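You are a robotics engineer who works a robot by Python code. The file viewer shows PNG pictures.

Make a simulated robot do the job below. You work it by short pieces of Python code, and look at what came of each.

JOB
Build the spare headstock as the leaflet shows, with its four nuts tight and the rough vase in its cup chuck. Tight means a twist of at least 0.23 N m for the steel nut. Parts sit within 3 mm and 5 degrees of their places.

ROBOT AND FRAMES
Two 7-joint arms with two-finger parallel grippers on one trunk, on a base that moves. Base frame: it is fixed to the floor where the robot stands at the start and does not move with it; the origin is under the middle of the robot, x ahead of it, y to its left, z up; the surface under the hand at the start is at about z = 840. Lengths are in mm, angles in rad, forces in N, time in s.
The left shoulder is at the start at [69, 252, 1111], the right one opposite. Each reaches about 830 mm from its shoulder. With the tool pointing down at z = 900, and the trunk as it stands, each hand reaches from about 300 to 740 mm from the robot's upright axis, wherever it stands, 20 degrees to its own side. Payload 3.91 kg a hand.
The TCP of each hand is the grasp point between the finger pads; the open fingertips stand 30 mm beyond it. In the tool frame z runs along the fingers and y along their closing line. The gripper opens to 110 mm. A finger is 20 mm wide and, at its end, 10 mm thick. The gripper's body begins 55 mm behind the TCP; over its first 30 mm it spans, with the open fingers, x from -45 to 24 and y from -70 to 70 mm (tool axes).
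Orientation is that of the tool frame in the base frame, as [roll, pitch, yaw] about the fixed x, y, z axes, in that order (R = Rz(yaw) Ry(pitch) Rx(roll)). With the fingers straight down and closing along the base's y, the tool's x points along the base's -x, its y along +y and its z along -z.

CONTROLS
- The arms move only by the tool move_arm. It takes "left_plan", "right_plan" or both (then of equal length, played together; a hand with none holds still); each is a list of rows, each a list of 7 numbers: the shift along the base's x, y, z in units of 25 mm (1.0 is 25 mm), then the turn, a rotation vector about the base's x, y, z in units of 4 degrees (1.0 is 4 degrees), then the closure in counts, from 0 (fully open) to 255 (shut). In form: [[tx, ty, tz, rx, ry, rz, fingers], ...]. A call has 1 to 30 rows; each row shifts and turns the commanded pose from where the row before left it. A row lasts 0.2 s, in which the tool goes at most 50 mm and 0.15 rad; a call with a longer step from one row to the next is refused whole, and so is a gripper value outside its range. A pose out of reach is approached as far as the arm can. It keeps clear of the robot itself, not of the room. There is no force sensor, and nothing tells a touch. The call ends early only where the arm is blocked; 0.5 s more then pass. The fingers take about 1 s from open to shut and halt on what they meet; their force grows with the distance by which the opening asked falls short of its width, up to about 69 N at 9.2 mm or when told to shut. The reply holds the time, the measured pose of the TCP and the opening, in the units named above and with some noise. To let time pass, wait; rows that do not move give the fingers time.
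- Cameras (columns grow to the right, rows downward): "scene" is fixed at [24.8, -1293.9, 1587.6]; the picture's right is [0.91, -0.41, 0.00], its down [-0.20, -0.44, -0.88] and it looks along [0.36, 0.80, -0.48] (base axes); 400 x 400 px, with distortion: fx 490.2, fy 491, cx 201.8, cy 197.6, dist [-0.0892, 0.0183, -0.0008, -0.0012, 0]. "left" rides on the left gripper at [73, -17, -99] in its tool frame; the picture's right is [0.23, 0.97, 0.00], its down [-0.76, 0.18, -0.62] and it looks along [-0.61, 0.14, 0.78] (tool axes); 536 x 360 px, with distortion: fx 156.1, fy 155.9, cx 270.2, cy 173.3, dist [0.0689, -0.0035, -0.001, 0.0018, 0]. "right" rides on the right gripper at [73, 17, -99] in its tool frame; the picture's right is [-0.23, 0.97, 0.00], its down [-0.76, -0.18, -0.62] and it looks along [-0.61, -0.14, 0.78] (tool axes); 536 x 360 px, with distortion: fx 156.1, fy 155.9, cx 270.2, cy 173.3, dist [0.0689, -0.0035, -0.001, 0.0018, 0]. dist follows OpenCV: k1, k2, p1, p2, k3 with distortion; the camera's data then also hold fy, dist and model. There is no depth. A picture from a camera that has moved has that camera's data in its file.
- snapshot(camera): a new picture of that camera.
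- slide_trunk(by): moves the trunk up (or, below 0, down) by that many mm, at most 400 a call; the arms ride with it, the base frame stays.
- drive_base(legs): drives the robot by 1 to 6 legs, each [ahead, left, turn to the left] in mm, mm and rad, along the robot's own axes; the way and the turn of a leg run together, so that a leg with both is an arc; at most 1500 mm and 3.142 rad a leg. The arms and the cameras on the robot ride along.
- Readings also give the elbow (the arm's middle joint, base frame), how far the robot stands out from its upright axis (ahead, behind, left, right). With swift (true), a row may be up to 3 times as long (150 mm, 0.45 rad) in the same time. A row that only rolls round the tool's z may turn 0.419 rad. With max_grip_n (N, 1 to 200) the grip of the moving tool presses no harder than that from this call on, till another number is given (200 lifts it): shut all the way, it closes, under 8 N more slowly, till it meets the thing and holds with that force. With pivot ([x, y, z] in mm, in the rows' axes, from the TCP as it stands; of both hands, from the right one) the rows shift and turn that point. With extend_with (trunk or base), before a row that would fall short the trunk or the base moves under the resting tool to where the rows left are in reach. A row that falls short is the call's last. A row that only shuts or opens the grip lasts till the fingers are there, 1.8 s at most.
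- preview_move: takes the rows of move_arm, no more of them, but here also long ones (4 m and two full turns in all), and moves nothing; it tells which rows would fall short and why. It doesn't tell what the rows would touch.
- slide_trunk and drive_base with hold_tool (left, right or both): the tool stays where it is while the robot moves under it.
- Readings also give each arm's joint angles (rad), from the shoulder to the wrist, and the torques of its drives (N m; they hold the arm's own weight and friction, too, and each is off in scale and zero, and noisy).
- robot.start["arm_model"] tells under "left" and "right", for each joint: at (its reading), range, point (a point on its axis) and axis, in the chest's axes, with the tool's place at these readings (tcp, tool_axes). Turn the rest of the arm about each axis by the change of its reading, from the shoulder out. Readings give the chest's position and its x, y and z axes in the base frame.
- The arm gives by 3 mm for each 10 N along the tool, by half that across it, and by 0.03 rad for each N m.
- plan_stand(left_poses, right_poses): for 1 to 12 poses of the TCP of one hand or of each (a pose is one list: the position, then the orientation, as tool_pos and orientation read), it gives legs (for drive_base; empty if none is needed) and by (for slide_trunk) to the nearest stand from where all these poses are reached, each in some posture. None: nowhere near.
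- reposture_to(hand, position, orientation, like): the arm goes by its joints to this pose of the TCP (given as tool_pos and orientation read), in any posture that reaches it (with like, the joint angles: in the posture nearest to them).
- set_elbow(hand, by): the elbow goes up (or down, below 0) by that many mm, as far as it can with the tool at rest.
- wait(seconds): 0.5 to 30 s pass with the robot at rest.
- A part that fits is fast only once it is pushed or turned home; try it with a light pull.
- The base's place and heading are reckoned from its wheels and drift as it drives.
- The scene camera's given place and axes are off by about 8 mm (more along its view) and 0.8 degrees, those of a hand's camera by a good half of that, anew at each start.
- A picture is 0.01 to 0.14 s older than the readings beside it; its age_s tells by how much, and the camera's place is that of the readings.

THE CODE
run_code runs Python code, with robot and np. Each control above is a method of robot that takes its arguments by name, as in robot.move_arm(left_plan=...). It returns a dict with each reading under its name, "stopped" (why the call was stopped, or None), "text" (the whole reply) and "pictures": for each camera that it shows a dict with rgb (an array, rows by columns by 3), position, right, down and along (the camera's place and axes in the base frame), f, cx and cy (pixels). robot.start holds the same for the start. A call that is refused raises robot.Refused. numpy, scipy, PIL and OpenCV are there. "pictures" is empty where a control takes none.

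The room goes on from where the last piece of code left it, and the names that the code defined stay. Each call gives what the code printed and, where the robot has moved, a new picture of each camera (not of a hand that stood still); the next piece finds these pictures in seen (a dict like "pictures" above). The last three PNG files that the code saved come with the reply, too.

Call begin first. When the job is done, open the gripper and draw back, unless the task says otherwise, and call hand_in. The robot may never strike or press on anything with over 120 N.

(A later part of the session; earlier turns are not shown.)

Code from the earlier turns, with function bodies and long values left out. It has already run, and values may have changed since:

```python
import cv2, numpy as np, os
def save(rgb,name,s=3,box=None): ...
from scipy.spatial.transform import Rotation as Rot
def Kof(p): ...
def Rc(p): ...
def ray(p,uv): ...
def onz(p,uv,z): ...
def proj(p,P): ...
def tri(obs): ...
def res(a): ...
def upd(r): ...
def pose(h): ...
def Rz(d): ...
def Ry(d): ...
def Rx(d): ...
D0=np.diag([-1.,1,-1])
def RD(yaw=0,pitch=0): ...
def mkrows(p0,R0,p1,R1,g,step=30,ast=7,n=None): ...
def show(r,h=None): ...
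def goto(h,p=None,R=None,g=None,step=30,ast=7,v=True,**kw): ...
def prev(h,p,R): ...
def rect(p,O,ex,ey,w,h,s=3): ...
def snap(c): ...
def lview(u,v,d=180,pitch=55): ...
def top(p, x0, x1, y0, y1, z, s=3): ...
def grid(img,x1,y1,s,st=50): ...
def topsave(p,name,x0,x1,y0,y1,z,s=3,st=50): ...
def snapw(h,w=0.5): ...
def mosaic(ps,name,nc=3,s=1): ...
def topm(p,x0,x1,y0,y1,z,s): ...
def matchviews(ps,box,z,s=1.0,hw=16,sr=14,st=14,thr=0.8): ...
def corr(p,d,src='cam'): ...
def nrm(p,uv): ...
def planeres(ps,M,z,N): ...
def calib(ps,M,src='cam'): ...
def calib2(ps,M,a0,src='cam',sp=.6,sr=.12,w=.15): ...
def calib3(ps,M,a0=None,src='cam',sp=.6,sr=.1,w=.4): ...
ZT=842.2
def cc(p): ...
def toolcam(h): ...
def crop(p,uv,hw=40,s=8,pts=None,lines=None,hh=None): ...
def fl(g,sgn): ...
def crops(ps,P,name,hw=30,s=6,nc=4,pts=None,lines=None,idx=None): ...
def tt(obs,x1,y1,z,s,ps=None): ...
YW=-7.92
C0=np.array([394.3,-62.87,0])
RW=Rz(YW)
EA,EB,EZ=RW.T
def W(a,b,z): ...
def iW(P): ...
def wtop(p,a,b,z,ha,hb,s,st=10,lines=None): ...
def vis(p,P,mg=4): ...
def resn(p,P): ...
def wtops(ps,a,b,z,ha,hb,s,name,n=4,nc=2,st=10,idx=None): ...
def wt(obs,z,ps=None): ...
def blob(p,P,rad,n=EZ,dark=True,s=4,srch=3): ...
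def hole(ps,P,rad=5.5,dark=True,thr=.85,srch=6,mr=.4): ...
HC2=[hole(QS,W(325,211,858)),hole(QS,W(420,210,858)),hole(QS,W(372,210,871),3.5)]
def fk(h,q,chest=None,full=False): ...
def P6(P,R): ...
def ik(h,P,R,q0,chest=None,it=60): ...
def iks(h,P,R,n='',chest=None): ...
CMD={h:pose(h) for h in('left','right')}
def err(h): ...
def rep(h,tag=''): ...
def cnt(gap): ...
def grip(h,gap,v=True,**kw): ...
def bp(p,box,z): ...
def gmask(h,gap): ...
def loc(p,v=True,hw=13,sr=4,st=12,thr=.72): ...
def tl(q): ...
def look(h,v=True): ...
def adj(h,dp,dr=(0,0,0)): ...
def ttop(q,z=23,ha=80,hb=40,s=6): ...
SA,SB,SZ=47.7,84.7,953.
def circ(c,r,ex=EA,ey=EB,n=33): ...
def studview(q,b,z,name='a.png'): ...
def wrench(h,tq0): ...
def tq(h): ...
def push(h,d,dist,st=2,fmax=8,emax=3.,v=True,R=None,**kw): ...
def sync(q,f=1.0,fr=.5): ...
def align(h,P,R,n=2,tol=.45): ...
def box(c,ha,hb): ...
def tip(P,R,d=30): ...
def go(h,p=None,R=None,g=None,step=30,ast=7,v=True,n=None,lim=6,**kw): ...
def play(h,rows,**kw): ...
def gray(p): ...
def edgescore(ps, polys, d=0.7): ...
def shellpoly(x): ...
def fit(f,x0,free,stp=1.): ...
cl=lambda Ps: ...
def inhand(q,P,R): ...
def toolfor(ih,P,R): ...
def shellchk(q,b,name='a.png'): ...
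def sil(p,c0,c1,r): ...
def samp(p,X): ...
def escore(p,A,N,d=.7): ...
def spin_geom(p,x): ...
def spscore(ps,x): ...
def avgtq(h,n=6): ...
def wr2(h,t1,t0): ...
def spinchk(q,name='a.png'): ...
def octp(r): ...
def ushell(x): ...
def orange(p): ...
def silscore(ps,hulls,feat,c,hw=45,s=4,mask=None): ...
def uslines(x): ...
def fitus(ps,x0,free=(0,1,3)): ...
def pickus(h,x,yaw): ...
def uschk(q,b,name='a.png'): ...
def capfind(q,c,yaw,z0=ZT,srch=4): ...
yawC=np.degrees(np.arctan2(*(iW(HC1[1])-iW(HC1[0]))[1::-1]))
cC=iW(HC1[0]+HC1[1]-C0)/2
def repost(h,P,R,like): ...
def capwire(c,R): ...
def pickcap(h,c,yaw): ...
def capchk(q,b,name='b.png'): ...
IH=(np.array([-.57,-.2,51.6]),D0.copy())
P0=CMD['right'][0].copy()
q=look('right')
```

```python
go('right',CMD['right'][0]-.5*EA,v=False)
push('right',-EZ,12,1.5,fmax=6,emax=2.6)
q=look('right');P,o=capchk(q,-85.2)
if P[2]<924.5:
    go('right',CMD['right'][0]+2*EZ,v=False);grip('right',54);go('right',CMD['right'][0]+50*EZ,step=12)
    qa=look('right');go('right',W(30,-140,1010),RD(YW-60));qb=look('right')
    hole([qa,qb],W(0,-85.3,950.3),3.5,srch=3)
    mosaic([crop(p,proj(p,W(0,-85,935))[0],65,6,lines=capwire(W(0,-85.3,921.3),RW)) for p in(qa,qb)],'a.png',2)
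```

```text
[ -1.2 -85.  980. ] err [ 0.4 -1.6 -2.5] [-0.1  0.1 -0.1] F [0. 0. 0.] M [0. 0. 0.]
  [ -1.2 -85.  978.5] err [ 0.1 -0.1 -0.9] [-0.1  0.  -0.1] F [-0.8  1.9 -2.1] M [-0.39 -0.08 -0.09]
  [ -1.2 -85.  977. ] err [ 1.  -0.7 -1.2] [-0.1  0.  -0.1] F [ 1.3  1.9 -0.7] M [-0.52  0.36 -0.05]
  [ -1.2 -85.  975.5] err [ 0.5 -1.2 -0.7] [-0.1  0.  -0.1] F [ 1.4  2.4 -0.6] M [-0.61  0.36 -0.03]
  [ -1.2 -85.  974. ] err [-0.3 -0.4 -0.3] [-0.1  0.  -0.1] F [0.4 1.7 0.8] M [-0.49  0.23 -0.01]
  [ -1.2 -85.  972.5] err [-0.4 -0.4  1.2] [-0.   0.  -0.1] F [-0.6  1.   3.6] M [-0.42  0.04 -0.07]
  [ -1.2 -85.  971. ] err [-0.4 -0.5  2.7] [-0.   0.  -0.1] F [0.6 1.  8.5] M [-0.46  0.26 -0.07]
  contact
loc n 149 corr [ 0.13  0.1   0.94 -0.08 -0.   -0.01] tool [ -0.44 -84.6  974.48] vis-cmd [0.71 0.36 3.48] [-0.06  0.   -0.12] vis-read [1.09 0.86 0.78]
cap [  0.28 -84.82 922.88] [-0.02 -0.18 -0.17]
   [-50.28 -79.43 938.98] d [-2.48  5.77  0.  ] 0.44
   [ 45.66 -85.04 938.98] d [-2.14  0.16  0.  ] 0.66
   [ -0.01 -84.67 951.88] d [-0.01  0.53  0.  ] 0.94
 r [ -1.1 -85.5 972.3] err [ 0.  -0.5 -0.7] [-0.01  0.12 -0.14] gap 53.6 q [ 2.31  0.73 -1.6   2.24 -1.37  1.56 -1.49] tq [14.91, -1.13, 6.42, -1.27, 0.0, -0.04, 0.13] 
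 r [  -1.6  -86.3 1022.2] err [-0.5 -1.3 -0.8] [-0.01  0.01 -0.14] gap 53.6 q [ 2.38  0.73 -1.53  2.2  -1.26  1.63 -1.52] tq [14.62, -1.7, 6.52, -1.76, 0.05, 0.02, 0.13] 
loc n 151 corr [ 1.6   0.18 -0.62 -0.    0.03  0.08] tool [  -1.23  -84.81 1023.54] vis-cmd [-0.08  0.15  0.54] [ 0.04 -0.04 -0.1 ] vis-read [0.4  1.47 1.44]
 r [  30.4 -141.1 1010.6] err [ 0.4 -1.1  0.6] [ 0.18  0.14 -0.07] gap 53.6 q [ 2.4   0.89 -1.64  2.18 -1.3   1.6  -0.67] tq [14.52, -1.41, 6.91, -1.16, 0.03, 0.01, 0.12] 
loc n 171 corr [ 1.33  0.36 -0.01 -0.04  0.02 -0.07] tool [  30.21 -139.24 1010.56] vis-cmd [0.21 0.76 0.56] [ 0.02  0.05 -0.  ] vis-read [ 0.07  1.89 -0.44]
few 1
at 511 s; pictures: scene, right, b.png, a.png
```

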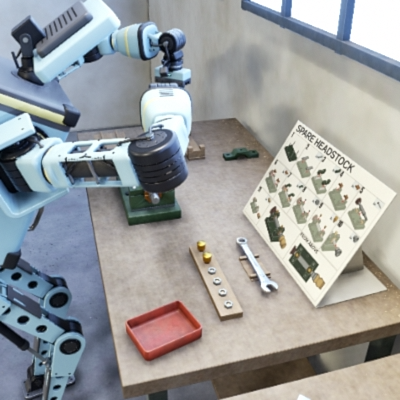

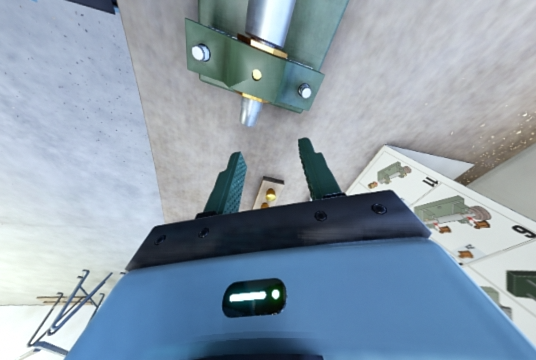

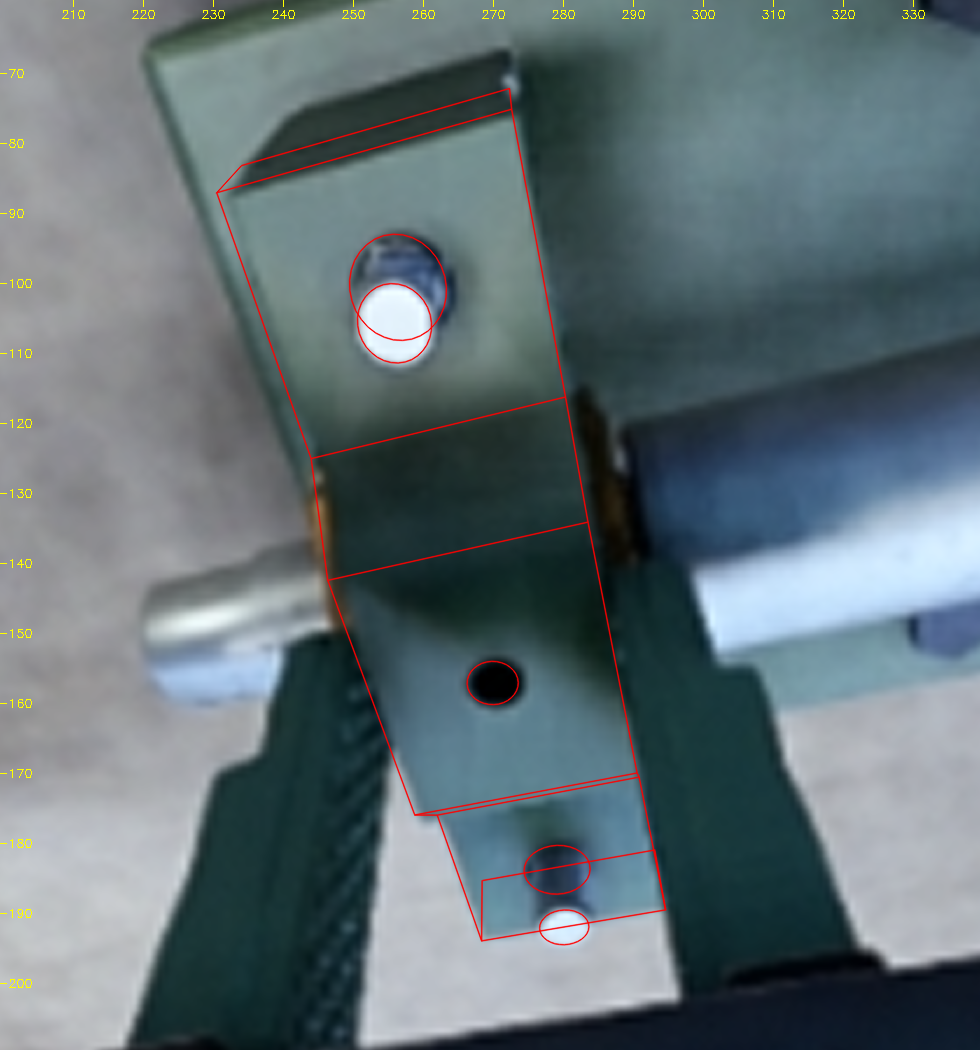

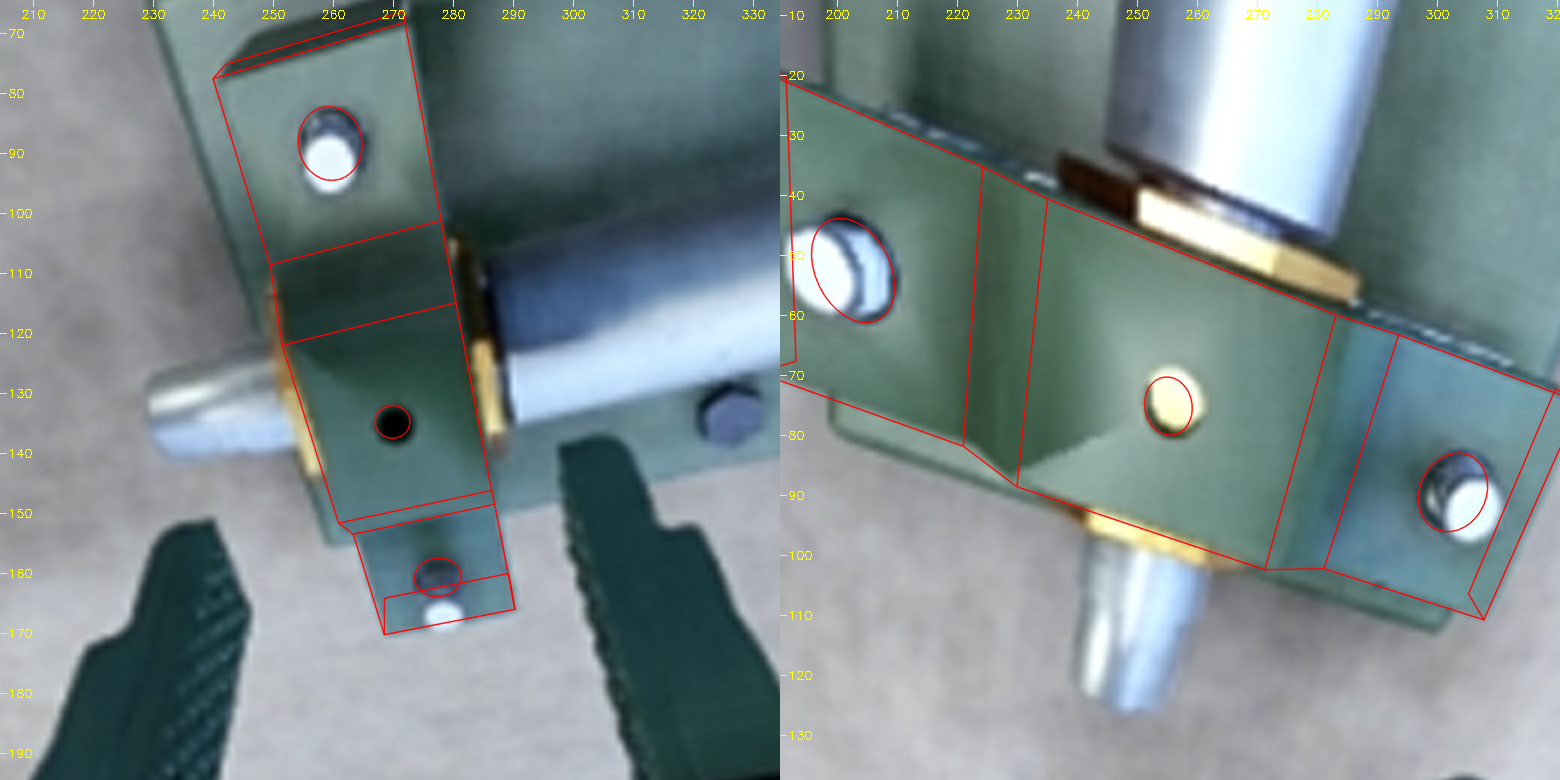

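```python
go('right',W(80,-330,1030),RD(YW-30))
c2=iW(HC2[0]+HC2[1]-C0)/2;print(c2)
for pit in(28,32,36):
    Rg=RD(YW+179.7,-pit);iks('left',tip(W(c2[0]+7,c2[1],857),Rg),Rg,pit)
Rg=RD(YW+179.7,-34)
go('left',W(220,230,1040),RD(YW+120,-10));go('left',tip(W(330,c2[1],960),Rg),Rg,g=cnt(56))
q=align('left',tip(W(c2[0]+7,c2[1],900),Rg),Rg,1,.7);o=capfind(q,c2,-.3)
save(crop(q,(270,135),70,7,lines=capwire(W(c2[0],c2[1],ZT),RW@Rz(-.3)),hh=75),'a.png',1)
```

```text
r [  79.7 -331.2 1031.2] err [-0.3 -1.2  1.2] [ 0.13 -0.07  0.41] gap 53.6 q [ 2.44  1.31 -1.63  1.97 -1.37  1.79 -1.81] tq [10.85, -4.54, 6.61, -0.83, -0.11, -0.16, 0.16] 
[373.38 210.44 858.22]
32 left [ 1.98  0.02 -1.61  0.51 -1.81  0.95  0.43] marg 0.42 elbow [ 401.  228. 1075.]
32 left [ 1.98  0.02 -1.6   0.51 -1.81  0.95  0.43] marg 0.42 elbow [ 401.  228. 1075.]
36 left [ 1.98  0.1  -1.65  0.69 -1.89  0.89  0.58] marg 0.50 elbow [ 402.  256. 1074.]
36 left [ 1.98  0.1  -1.65  0.69 -1.9   0.89  0.58] marg 0.50 elbow [ 402.  256. 1074.]
 l [ 220.1  229.6 1041.5] err [ 0.1 -0.4  1.5] [ 0.   -0.17  0.22] gap 45.8 q [ 2.4   0.35 -1.77  1.07 -1.19  1.48 -0.48] tq [22.02, 0.17, 7.06, -2.3, 0.07, -0.08, 0.2] 
 l [312.1 211.8 985.7] err [-1.1  1.3  0.8] [-0.31  0.2   0.39] gap 55.3 q [ 2.36  0.25 -1.98  1.1  -1.59  0.94  0.79] tq [23.21, 1.63, 6.85, -3.14, -0.25, -0.3, 0.09] 
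loc: few 9
loc n 10 corr [-0.01  0.35 -0.35  0.03 -0.   -0.01] tool [363.5  210.81 925.42] vis-cmd [-0.11  0.28  0.55] [ 0.04 -0.25  0.29] vis-read [0.07 0.05 0.62]
   [325.69 211.41 858.3 ] d [0.1  0.73 0.  ] 0.89
   [420.96 210.54 858.3 ] d [-0.23  0.35  0.  ] 0.98
   [372.42 210.89 871.2 ] d [-0.97  0.45  0.  ] 0.87
at 521 s; pictures: scene, right, left, a.png
```

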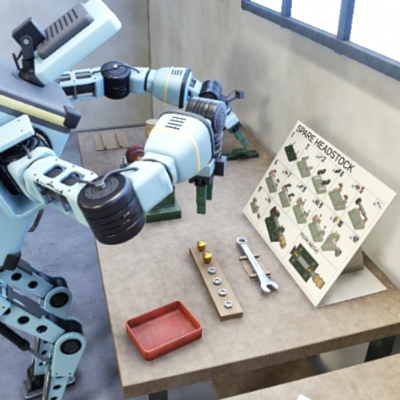

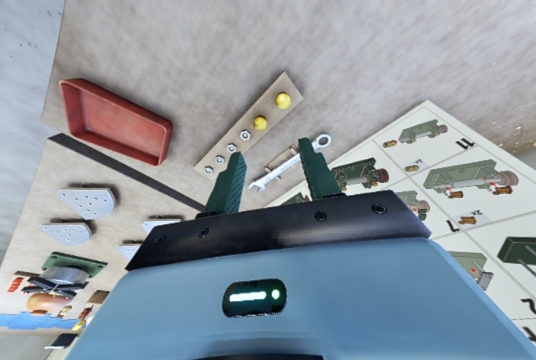

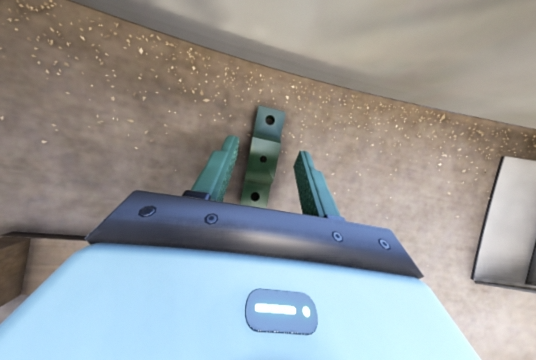

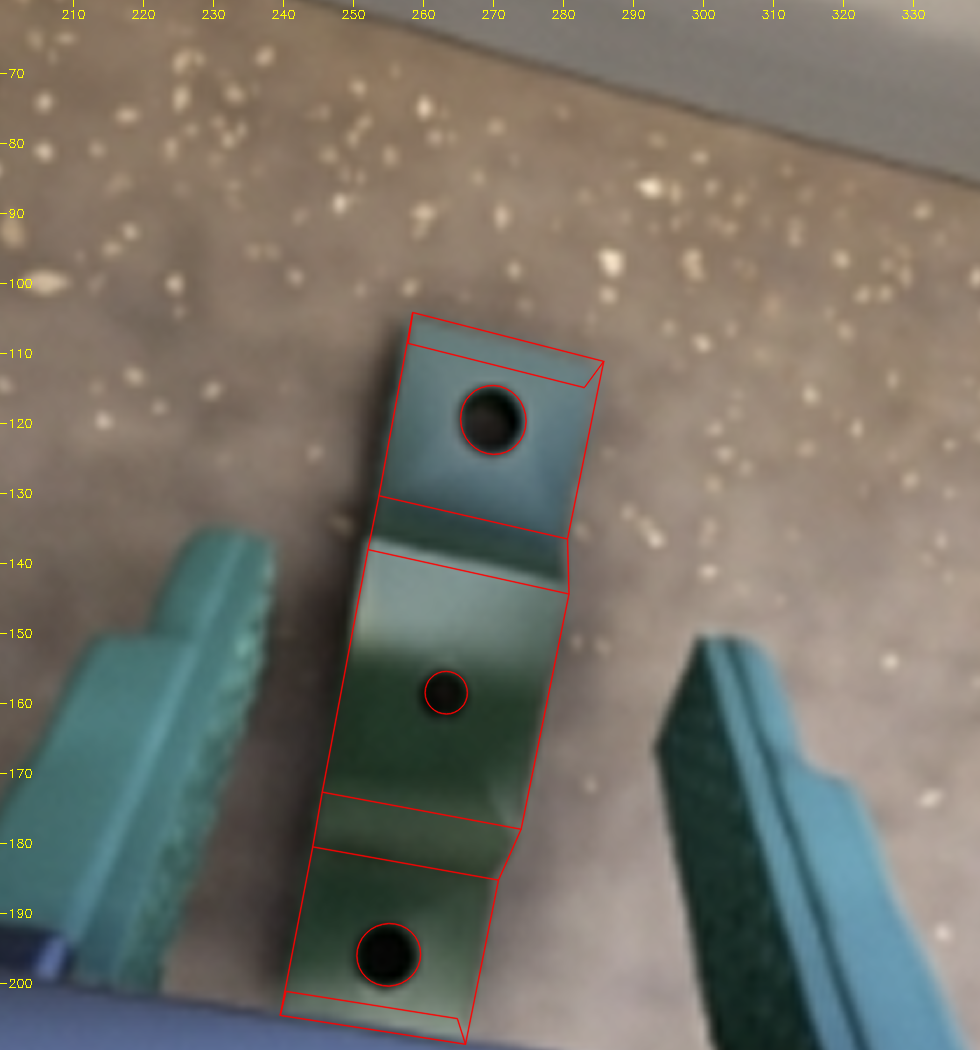

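```python
go('left',tip(W(c2[0]+7,c2[1]+1,857),Rg),step=8);go('left',g=255,max_grip_n=200)
go('left',tip(W(c2[0]+7,c2[1]+1,890),Rg),step=8);qa=look('left',False);save(qa['rgb'],'b.png',2)
go('left',tip(W(330,125,890),Rg),step=20);go('left',tip(W(222,120,890),Rg),step=20);go('left',tip(W(222,120,862),Rg),step=10)
push('left',-EZ,8,1.5,fmax=4,emax=2.2)
grip('left',56);go('left',tip(W(222,120,930),Rg),step=15)
go('left',W(215,120,990),RD(YW+90));Rg=RD(YW-.3)
q=align('left',W(215,120,935),Rg,0);o=capfind(q,[215,119.5],-.3)
save(crop(q,(270,135),70,7,lines=capwire(W(215,119.5,ZT),RW@Rz(-.3)),hh=75),'a.png',1)
```

```text
l [364.1 211.1 881.6] err [ 0.5 -0.5 -0.3] [-0.03 -0.26  0.12] gap 55.3 q [ 2.09  0.05 -1.95  0.63 -1.56  0.82  0.55] tq [24.96, 0.47, 4.27, -2.36, -0.2, -0.52, 0.21] 
 l [364.1 210.9 882. ] err [ 0.5 -0.7  0.1] [-0.12 -0.32  0.17] gap 33.8 q [ 2.09  0.05 -1.95  0.63 -1.56  0.82  0.55] tq [24.42, 0.64, 4.38, -2.55, -0.14, -0.68, 0.12] 
 l [363.7 210.8 914.3] err [ 0.1 -0.7 -0.6] [-0.12 -0.03  0.06] gap 33.9 q [ 2.14  0.07 -1.93  0.66 -1.55  0.87  0.55] tq [27.94, 1.38, 5.16, -3.08, -0.48, -0.82, 0.16] 
 l [312.6 124.7 914.4] err [-0.6 -0.4 -0.5] [ 0.07 -0.21  0.19] gap 33.9 q [ 2.21  0.05 -2.01  1.   -1.71  0.89  0.96] tq [25.45, 1.71, 7.58, -3.83, -0.57, -0.65, 0.17] 
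 l [204.5 120.7 915.2] err [-0.7  0.6  0.3] [-0.03 -0.21  0.12] gap 33.9 q [ 2.37  0.22 -2.09  1.61 -1.93  0.95  1.44] tq [22.92, 1.56, 9.19, -3.43, -0.87, -0.11, 0.16] 
 l [205.4 117.7 886.9] err [ 0.2 -2.4  0. ] [-0.03 -0.03  0.12] gap 33.9 q [ 2.31  0.21 -2.1   1.59 -1.99  0.93  1.48] tq [23.23, 1.62, 9.26, -3.08, -0.78, -0.08, 0.09] 
  [205.2 120.1 885.4] err [-0.9 -0.8  0.6] [-0. -0.  0.] F [0. 0. 0.] M [0. 0. 0.]
  [205.2 120.1 883.9] err [ 0.3  1.3 -0.1] [ 0.  -0.2  0.2] F [-1.9  1.4  1.8] M [-0.15 -0.21 -0.05]
  [205.2 120.1 882.4] err [-0.5 -1.2 -1.1] [ 0.  -0.2  0.2] F [-0.4 -0.   0.7] M [ 0.05 -0.24  0.12]
  [205.2 120.1 880.9] err [ 0.  -1.1  0.2] [-0.1 -0.3  0.1] F [-1.5  2.2  4.1] M [-0.28 -0.23 -0.23]
  contact
 l [205.9 120.3 881.3] err [0.7 0.2 0.4] [-0.08 -0.49  0.26] gap 55.7 q [ 2.3   0.21 -2.11  1.58 -2.01  0.92  1.49] tq [19.73, 1.53, 7.18, -2.69, -0.27, -0.09, 0.11] 
 l [203.6 120.2 955.4] err [-1.6  0.1  0.5] [-0.08 -0.32  0.2 ] gap 55.7 q [ 2.43  0.24 -2.04  1.62 -1.86  0.99  1.38] tq [19.98, 1.95, 7.43, -2.69, -0.4, -0.06, 0.09] 
 l [214.7 118.9 989. ] err [-0.3 -1.1 -1. ] [-0.17  0.09  0.06] gap 55.7 q [ 2.29  0.04 -1.81  0.9  -1.25  1.53 -0.88] tq [22.53, 1.27, 5.74, -2.47, -0.02, -0.04, 0.2] 
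loc n 68 corr [ 0.06 -0.36 -0.12 -0.02  0.01  0.08] tool [214.63 119.75 934.94] vis-cmd [-0.37 -0.25 -0.06] [-0.04  0.26  0.03] vis-read [ 0.77 -0.53 -0.66]
   [167.02 119.49 858.3 ] d [-0.18 -0.26  0.  ] 0.99
   [262.67 118.96 858.3 ] d [-0.13 -0.29  0.  ] 0.96
   [215.22 119.27 871.2 ] d [ 0.22 -0.23  0.  ] 0.95
at 542 s; pictures: scene, left, b.png, a.png
```

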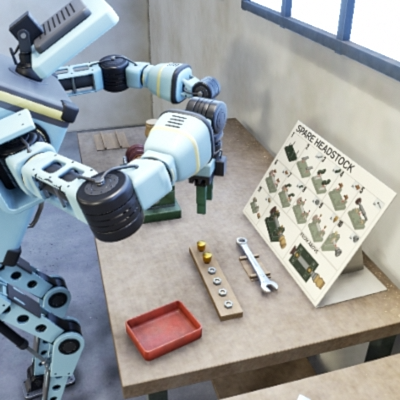

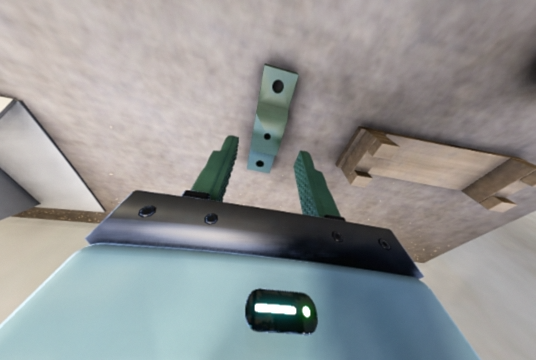

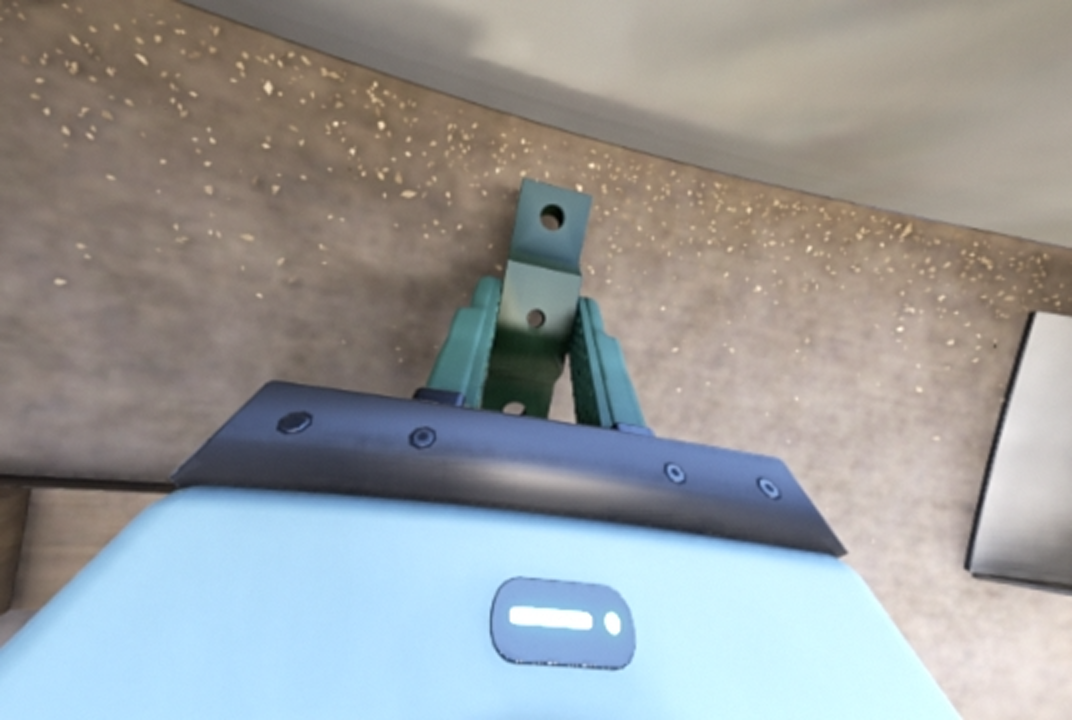

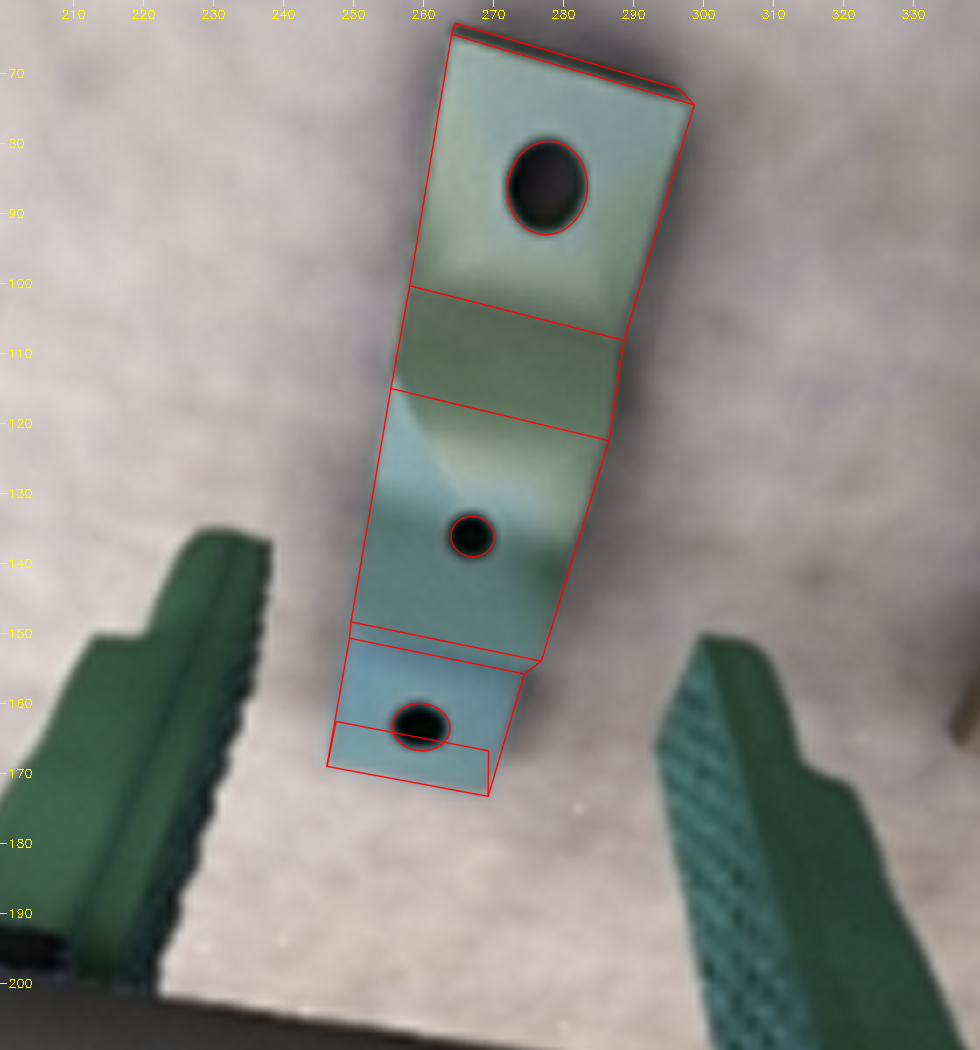

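```python
c2=[214.85,119.22]
go('left',W(c2[0],c2[1]-.6,893.7),step=8);qa=look('left')
go('left',g=255);go('left',W(c2[0],c2[1],910),step=5,v=False);go('left',W(c2[0],c2[1],1027),step=20)
ih=inhand(qa,W(c2[0],c2[1],ZT),RW)[0];print(ih);IH=(np.array([ih[0],.8,ih[2]]),D0.copy())
go('left',*toolfor(IH,W(0,85.1,975),RW),step=20)
q=align('left',*toolfor(IH,W(0,85.1,957),RW),1,.4)
P,o=capchk(q,85.1)
```

```text
l [214.2 119.7 893.8] err [-0.6  1.1  0.1] [-0.03  0.29  0.11] gap 55.7 q [ 2.13  0.04 -1.78  0.92 -1.4   1.44 -2.42] tq [21.96, 0.49, 6.06, -1.74, 0.05, -0.04, 0.13] 
loc n 41 corr [-0.15 -0.39  0.14 -0.08  0.1   0.04] tool [214.44 118.44 893.67] vis-cmd [-0.41 -0.18 -0.03] [-0.    0.29  0.1 ] vis-read [ 0.19 -1.29 -0.13]
 l [214.2 119.7 893.8] err [-0.6  1.1  0.1] [-0.03  0.17 -0.01] gap 34.0 q [ 2.13  0.04 -1.78  0.92 -1.4   1.44 -2.42] tq [22.37, 0.81, 6.26, -1.62, 0.13, 0.05, 0.12] 
 l [ 214.6  119.1 1026.7] err [-0.2 -0.1 -0.3] [-0.03  0.29 -0.01] gap 34.0 q [ 2.32  0.02 -1.68  0.84 -1.32  1.66 -2.47] tq [24.85, 2.03, 7.05, -2.1, 0.07, -0.08, 0.17] 
[-0.67  0.78 51.46]
 l [  -1.5   84.8 1028. ] err [-0.8  0.5  1.5] [-0.03  0.17 -0.19] gap 34.0 q [ 2.44  0.32 -1.62  1.9  -1.22  1.52 -1.72] tq [17.7, 1.11, 9.46, -3.58, 0.21, 0.02, 0.09] 
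loc n 27 corr [-0.08 -0.2  -0.03 -0.02 -0.    0.  ] tool [  -0.05   84.61 1009.1 ] vis-cmd [0.62 0.31 0.63] [ 0.01  0.29 -0.25] vis-read [ 0.04 -0.26 -0.8 ]
loc n 28 corr [ 0.26  0.43  0.16  0.02 -0.02 -0.02] tool [  -0.9    84.63 1008.9 ] vis-cmd [-0.23  0.33  0.44] [-0.1  -0.13  0.29] vis-read [ 0.51 -0.96 -0.4 ]
cap [ -0.11  85.35 957.44] [-0.1  -0.13  0.29]
   [-45.78  86.05 973.54] d [2.02 0.95 0.  ] 0.50
   [ 47.78  85.54 973.54] d [-0.02  0.44  0.  ] 0.97
   [ -0.3   85.31 986.44] d [-0.3   0.21  0.  ] 0.94
at 552 s; pictures: scene, left, b.png
```

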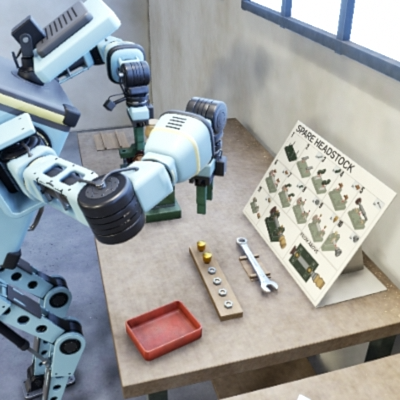

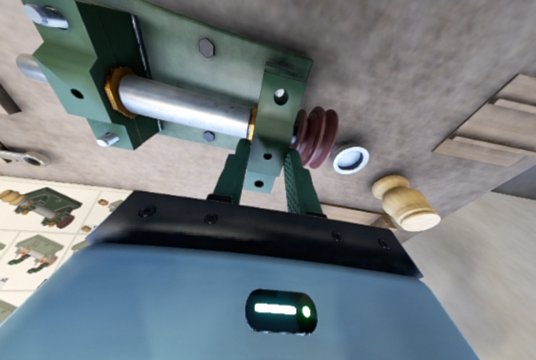

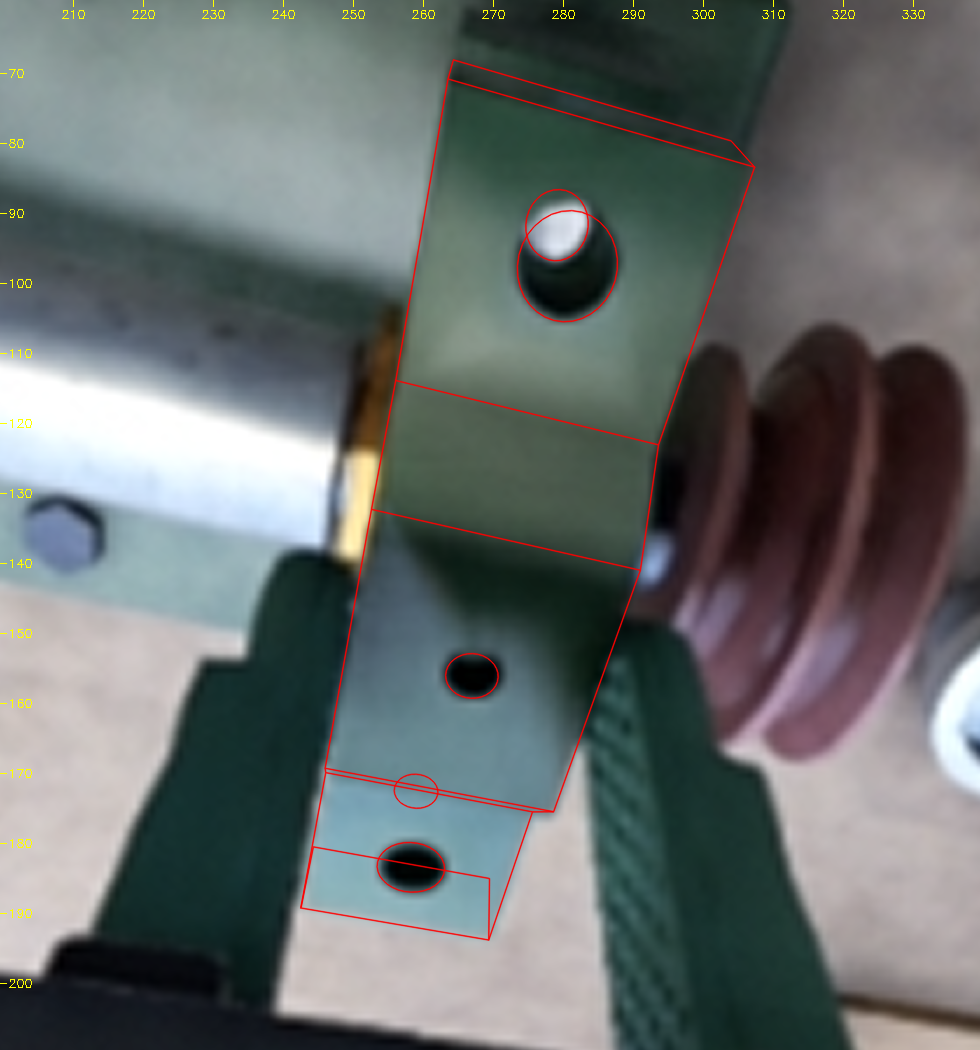

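```python
go('left',CMD['left'][0]-.2*EB+.2*EA,v=False)
P0=CMD['left'][0].copy()
ok=push('left',-EZ,18,3,fmax=7,emax=3,v=False)
if ok:
    P0[2]=CMD['left'][0][2]
    for db in(0,.7,-.7,1.4,-1.4):
        go('left',np.r_[CMD['left'][0][:2],P0[2]],v=False);go('left',P0+db*EB,v=False);print('db',db)
        ok=push('left',-EZ,10,2,fmax=6.5,emax=3)
        if ok:break
if ok: push('left',-EZ,12,1.5,fmax=6,emax=2.8)
q=look('left');P,o=capchk(q,85.1)
```

```text
db 0
  [ -0.5  84.1 988.5] err [-0.6  1.1  0.5] [-0.1 -0.1  0.3] F [0. 0. 0.] M [0. 0. 0.]
  [ -0.5  84.1 986.5] err [-0.4  0.6  0. ] [-0.  -0.2  0.3] F [-0.1  0.5  0.3] M [-0.06 -0.07 -0.07]
  [ -0.5  84.1 984.5] err [-0.1  1.   0.4] [-0.  -0.1  0.3] F [-1.8  2.9 -1.1] M [-0.58 -0.5   0.08]
  [ -0.5  84.1 982.5] err [-0.4  0.3 -0.2] [-0.3 -0.3  0.2] F [-0.4  0.8  0.6] M [-0.21 -0.12 -0.04]
  [ -0.5  84.1 980.5] err [0.4 0.5 0. ] [-0.3 -0.3  0.2] F [-0.7  1.4 -0.1] M [-0.32 -0.04 -0.  ]
  [ -0.5  84.1 979. ] err [-0.3  1.1  1.8] [-0.3 -0.3  0.2] F [0. 0. 0.] M [0. 0. 0.]
  [ -0.5  84.1 977.5] err [-1.5  0.7  0. ] [-0.1 -0.3  0.2] F [ 1.8 -1.4 -0.1] M [ 0.37  0.27 -0.07]
  [ -0.5  84.1 976. ] err [-1.6  1.4 -0.1] [-0.1 -0.3  0.2] F [ 0.7 -0.7 -0.5] M [ 0.24  0.04 -0.05]
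  [ -0.5  84.1 974.5] err [-0.5  0.5  0.5] [-0.1 -0.3  0.2] F [ 2.  -0.   0.2] M [ 0.03  0.35 -0.04]
  [ -0.5  84.1 973. ] err [0.  0.5 2. ] [-0.  -0.3  0.3] F [1.2 1.5 1.9] M [ 0.05  0.   -0.04]
  [ -0.5  84.1 971.5] err [0.  0.5 3.5] [-0.  -0.3  0.3] F [ 1.7 -1.8  7.3] M [ 0.61  0.32 -0.04]
  contact
loc n 22 corr [ 0.83 -0.1   0.21 -0.   -0.07 -0.01] tool [ -1.08  83.75 974.68] vis-cmd [-0.61 -0.35  3.22] [-0.   -0.13  0.22] vis-read [-0.62 -0.86 -0.32]
cap [ -0.3   84.55 923.22] [-0.   -0.13  0.22]
   [-51.97  91.67 939.32] d [-4.17  6.57  0.  ] 0.00
   [ 50.3   86.76 939.32] d [2.5  1.66 0.  ] 0.57
   [ -0.74  84.43 952.22] d [-0.74 -0.67  0.  ] 0.95
at 562 s; pictures: scene, left, b.png
```

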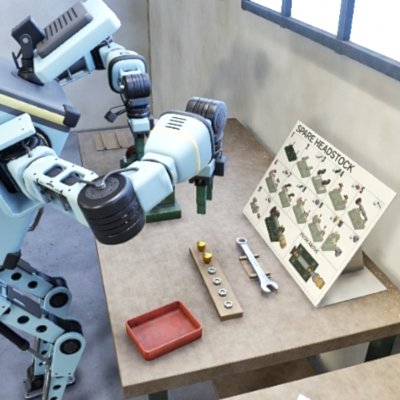

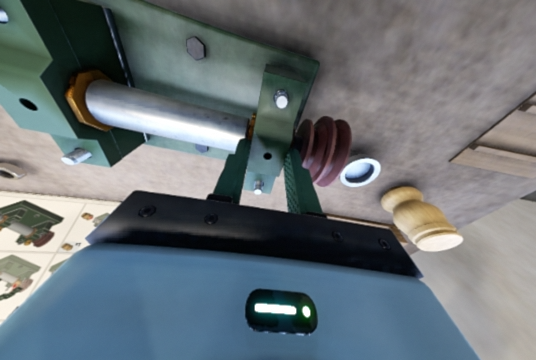

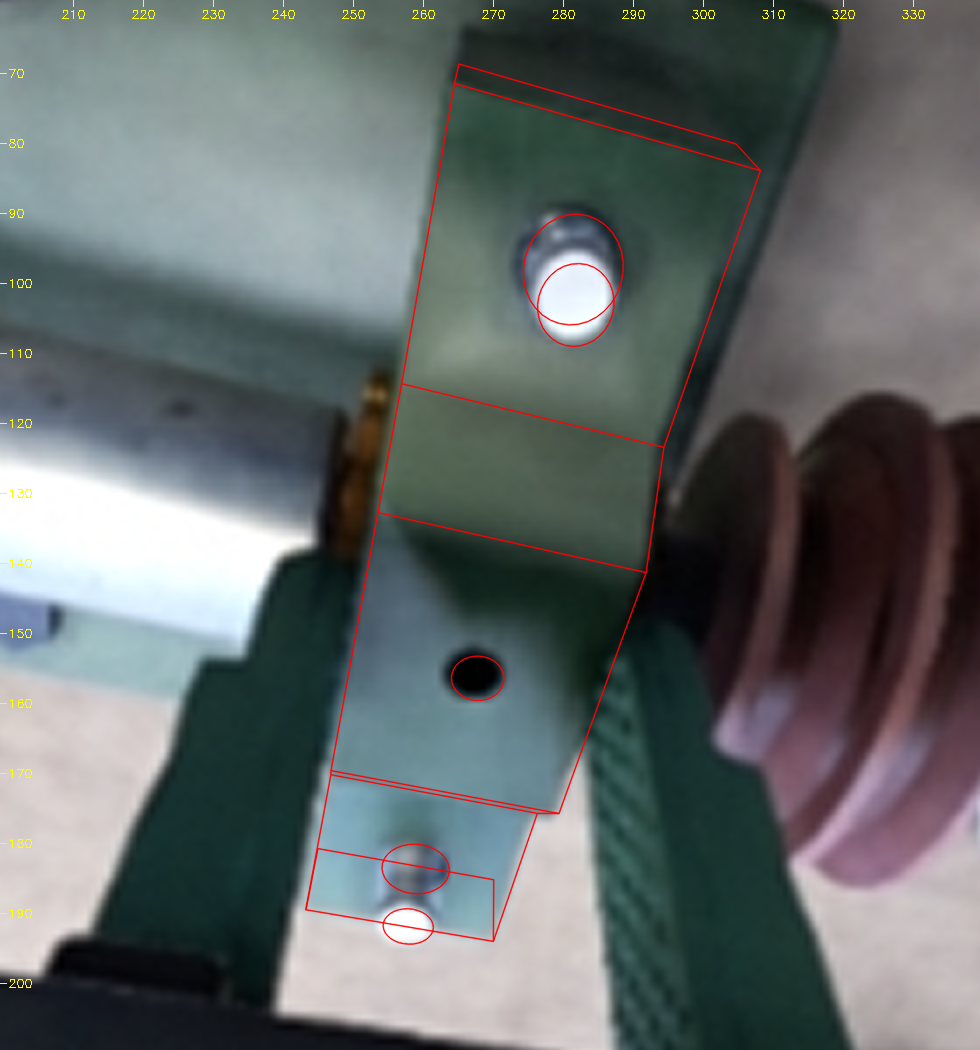

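```python
go('left',CMD['left'][0]+2.5*EZ,v=False);grip('left',43);go('left',CMD['left'][0]+60*EZ,step=12)
qa=look('left');go('left',W(20,140,1020),RD(YW+70));qb=look('left')
mosaic([crop(p,proj(p,W(0,85,935))[0],65,6,lines=capwire(W(0,84.8,921.3),RW)) for p in(qa,qb)],'a.png',2)
go('left',W(150,280,1050),RD(YW+45))
NV=[]
for P,R in [(W(95,-430,960),RD(YW-30)),(W(110,-420,920),RD(YW-30,-15)),(W(90,-480,920),RD(YW-90,-15)),(W(60,-400,930),RD(YW-60,15))]:
    go('right',P,R);NV.append(look('right'))
wtops(NV,90,-420,862,32,150,5,'b.png',idx=[0,1,2,3],nc=1)
```

```text
l [ -0.4  84.5 975.1] err [0.  0.4 1.1] [-0.09 -0.29  0.27] gap 42.9 q [ 2.37  0.32 -1.7   1.94 -1.33  1.44 -1.68] tq [16.83, 1.92, 7.63, -1.82, 0.14, -0.02, 0.15] 
 l [  -1.4   85.1 1033. ] err [-1.  1. -1.] [-0.09 -0.29  0.27] gap 42.9 q [ 2.44  0.32 -1.62  1.9  -1.22  1.52 -1.72] tq [16.28, 2.11, 7.88, -2.83, 0.06, 0.11, 0.05] 
loc n 39 corr [ 0.24 -0.28  0.37 -0.01 -0.01 -0.  ] tool [  -0.62   84.72 1033.4 ] vis-cmd [-0.15  0.62 -0.56] [-0.02 -0.18  0.31] vis-read [ 0.61 -0.39  0.5 ]
 l [  18.6  140.  1018.6] err [-1.4 -0.  -1.4] [-0.03 -0.09  0.41] gap 42.9 q [ 2.52  0.45 -1.78  1.92 -1.19  1.43 -0.65] tq [17.07, 1.07, 7.82, -2.69, 0.08, -0.06, 0.16] 
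loc n 121 corr [ 0.87  1.32 -0.56  0.03 -0.06  0.07] tool [  19.3   141.19 1019.65] vis-cmd [-0.7   1.19 -0.35] [-0.08 -0.09  0.23] vis-read [0.8  1.33 1.05]
 l [ 149.3  280.6 1050.8] err [-0.7  0.6  0.8] [0.27 0.11 0.31] gap 42.9 q [ 2.46  0.54 -1.79  1.39 -1.25  1.62 -1.68] tq [20.45, -0.09, 7.61, -2.12, 0.0, -0.11, 0.16] 
 r [  95.1 -431.2  960. ] err [ 0.1 -1.2  0. ] [-0.08  0.05  0.13] gap 53.6 q [ 2.25  1.47 -1.64  1.82 -1.53  1.66 -2.13] tq [9.83, -2.6, 7.51, 0.34, -0.12, -0.01, 0.12] 
loc n 48 corr [ 0.68  0.91 -0.41  0.03 -0.02  0.02] tool [  93.94 -428.21  960.74] vis-cmd [-1.06  1.79  0.74] [-0.   -0.04  0.16] vis-read [-1.16  2.82  0.64]
 r [ 111.3 -420.8  919.8] err [ 1.3 -0.8 -0.2] [ 0.01 -0.06  0.29] gap 53.6 q [ 2.14  1.32 -1.68  1.56 -1.35  1.69 -2.24] tq [12.11, -0.57, 7.64, 0.33, 0.21, -0.03, 0.12] 
loc n 64 corr [-0.19  1.32  0.08  0.06  0.02 -0.06] tool [ 109.47 -417.86  920.13] vis-cmd [-0.53  2.14  0.13] [ 0.05 -0.2   0.23] vis-read [-1.77  2.96  0.13]
 r [  89.7 -479.1  921.2] err [-0.3  0.9  1.2] [ 0.01  0.14 -0.05] gap 53.6 q [ 2.09  1.56 -1.6   1.61 -1.31  1.5  -1.4 ] tq [8.65, -0.53, 7.62, -0.21, 0.21, -0.03, 0.04] 
loc n 93 corr [-0.11  1.29  0.06  0.07 -0.03  0.01] tool [  89.79 -478.2   921.31] vis-cmd [-0.21  1.8   1.31] [0.08 0.12 0.12] vis-read [-0.04  1.33  0.21]
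 r [  61.3 -400.8  930. ] err [ 1.3 -0.8  0. ] [ 0.06 -0.01  0.06] gap 53.6 q [ 2.07  1.52 -1.56  2.16 -1.82  1.64 -1.33] tq [8.52, -0.12, 7.04, 0.02, -0.25, -0.12, 0.07] 
loc n 42 corr [ 0.1  -0.06 -0.24  0.01  0.05  0.05] tool [  59.91 -398.9   930.86] vis-cmd [-0.09  1.1   0.86] [ 0.12 -0.05  0.18] vis-read [-1.4   1.9   0.96]
b.png [0, 1, 2, 3] [array([  35., -374., 1065.]), array([  76., -378., 1041.]), array([ 108., -430., 1042.]), array([  24., -301., 1012.])]
at 578 s; pictures: scene, right, left, a.png, b.png
```

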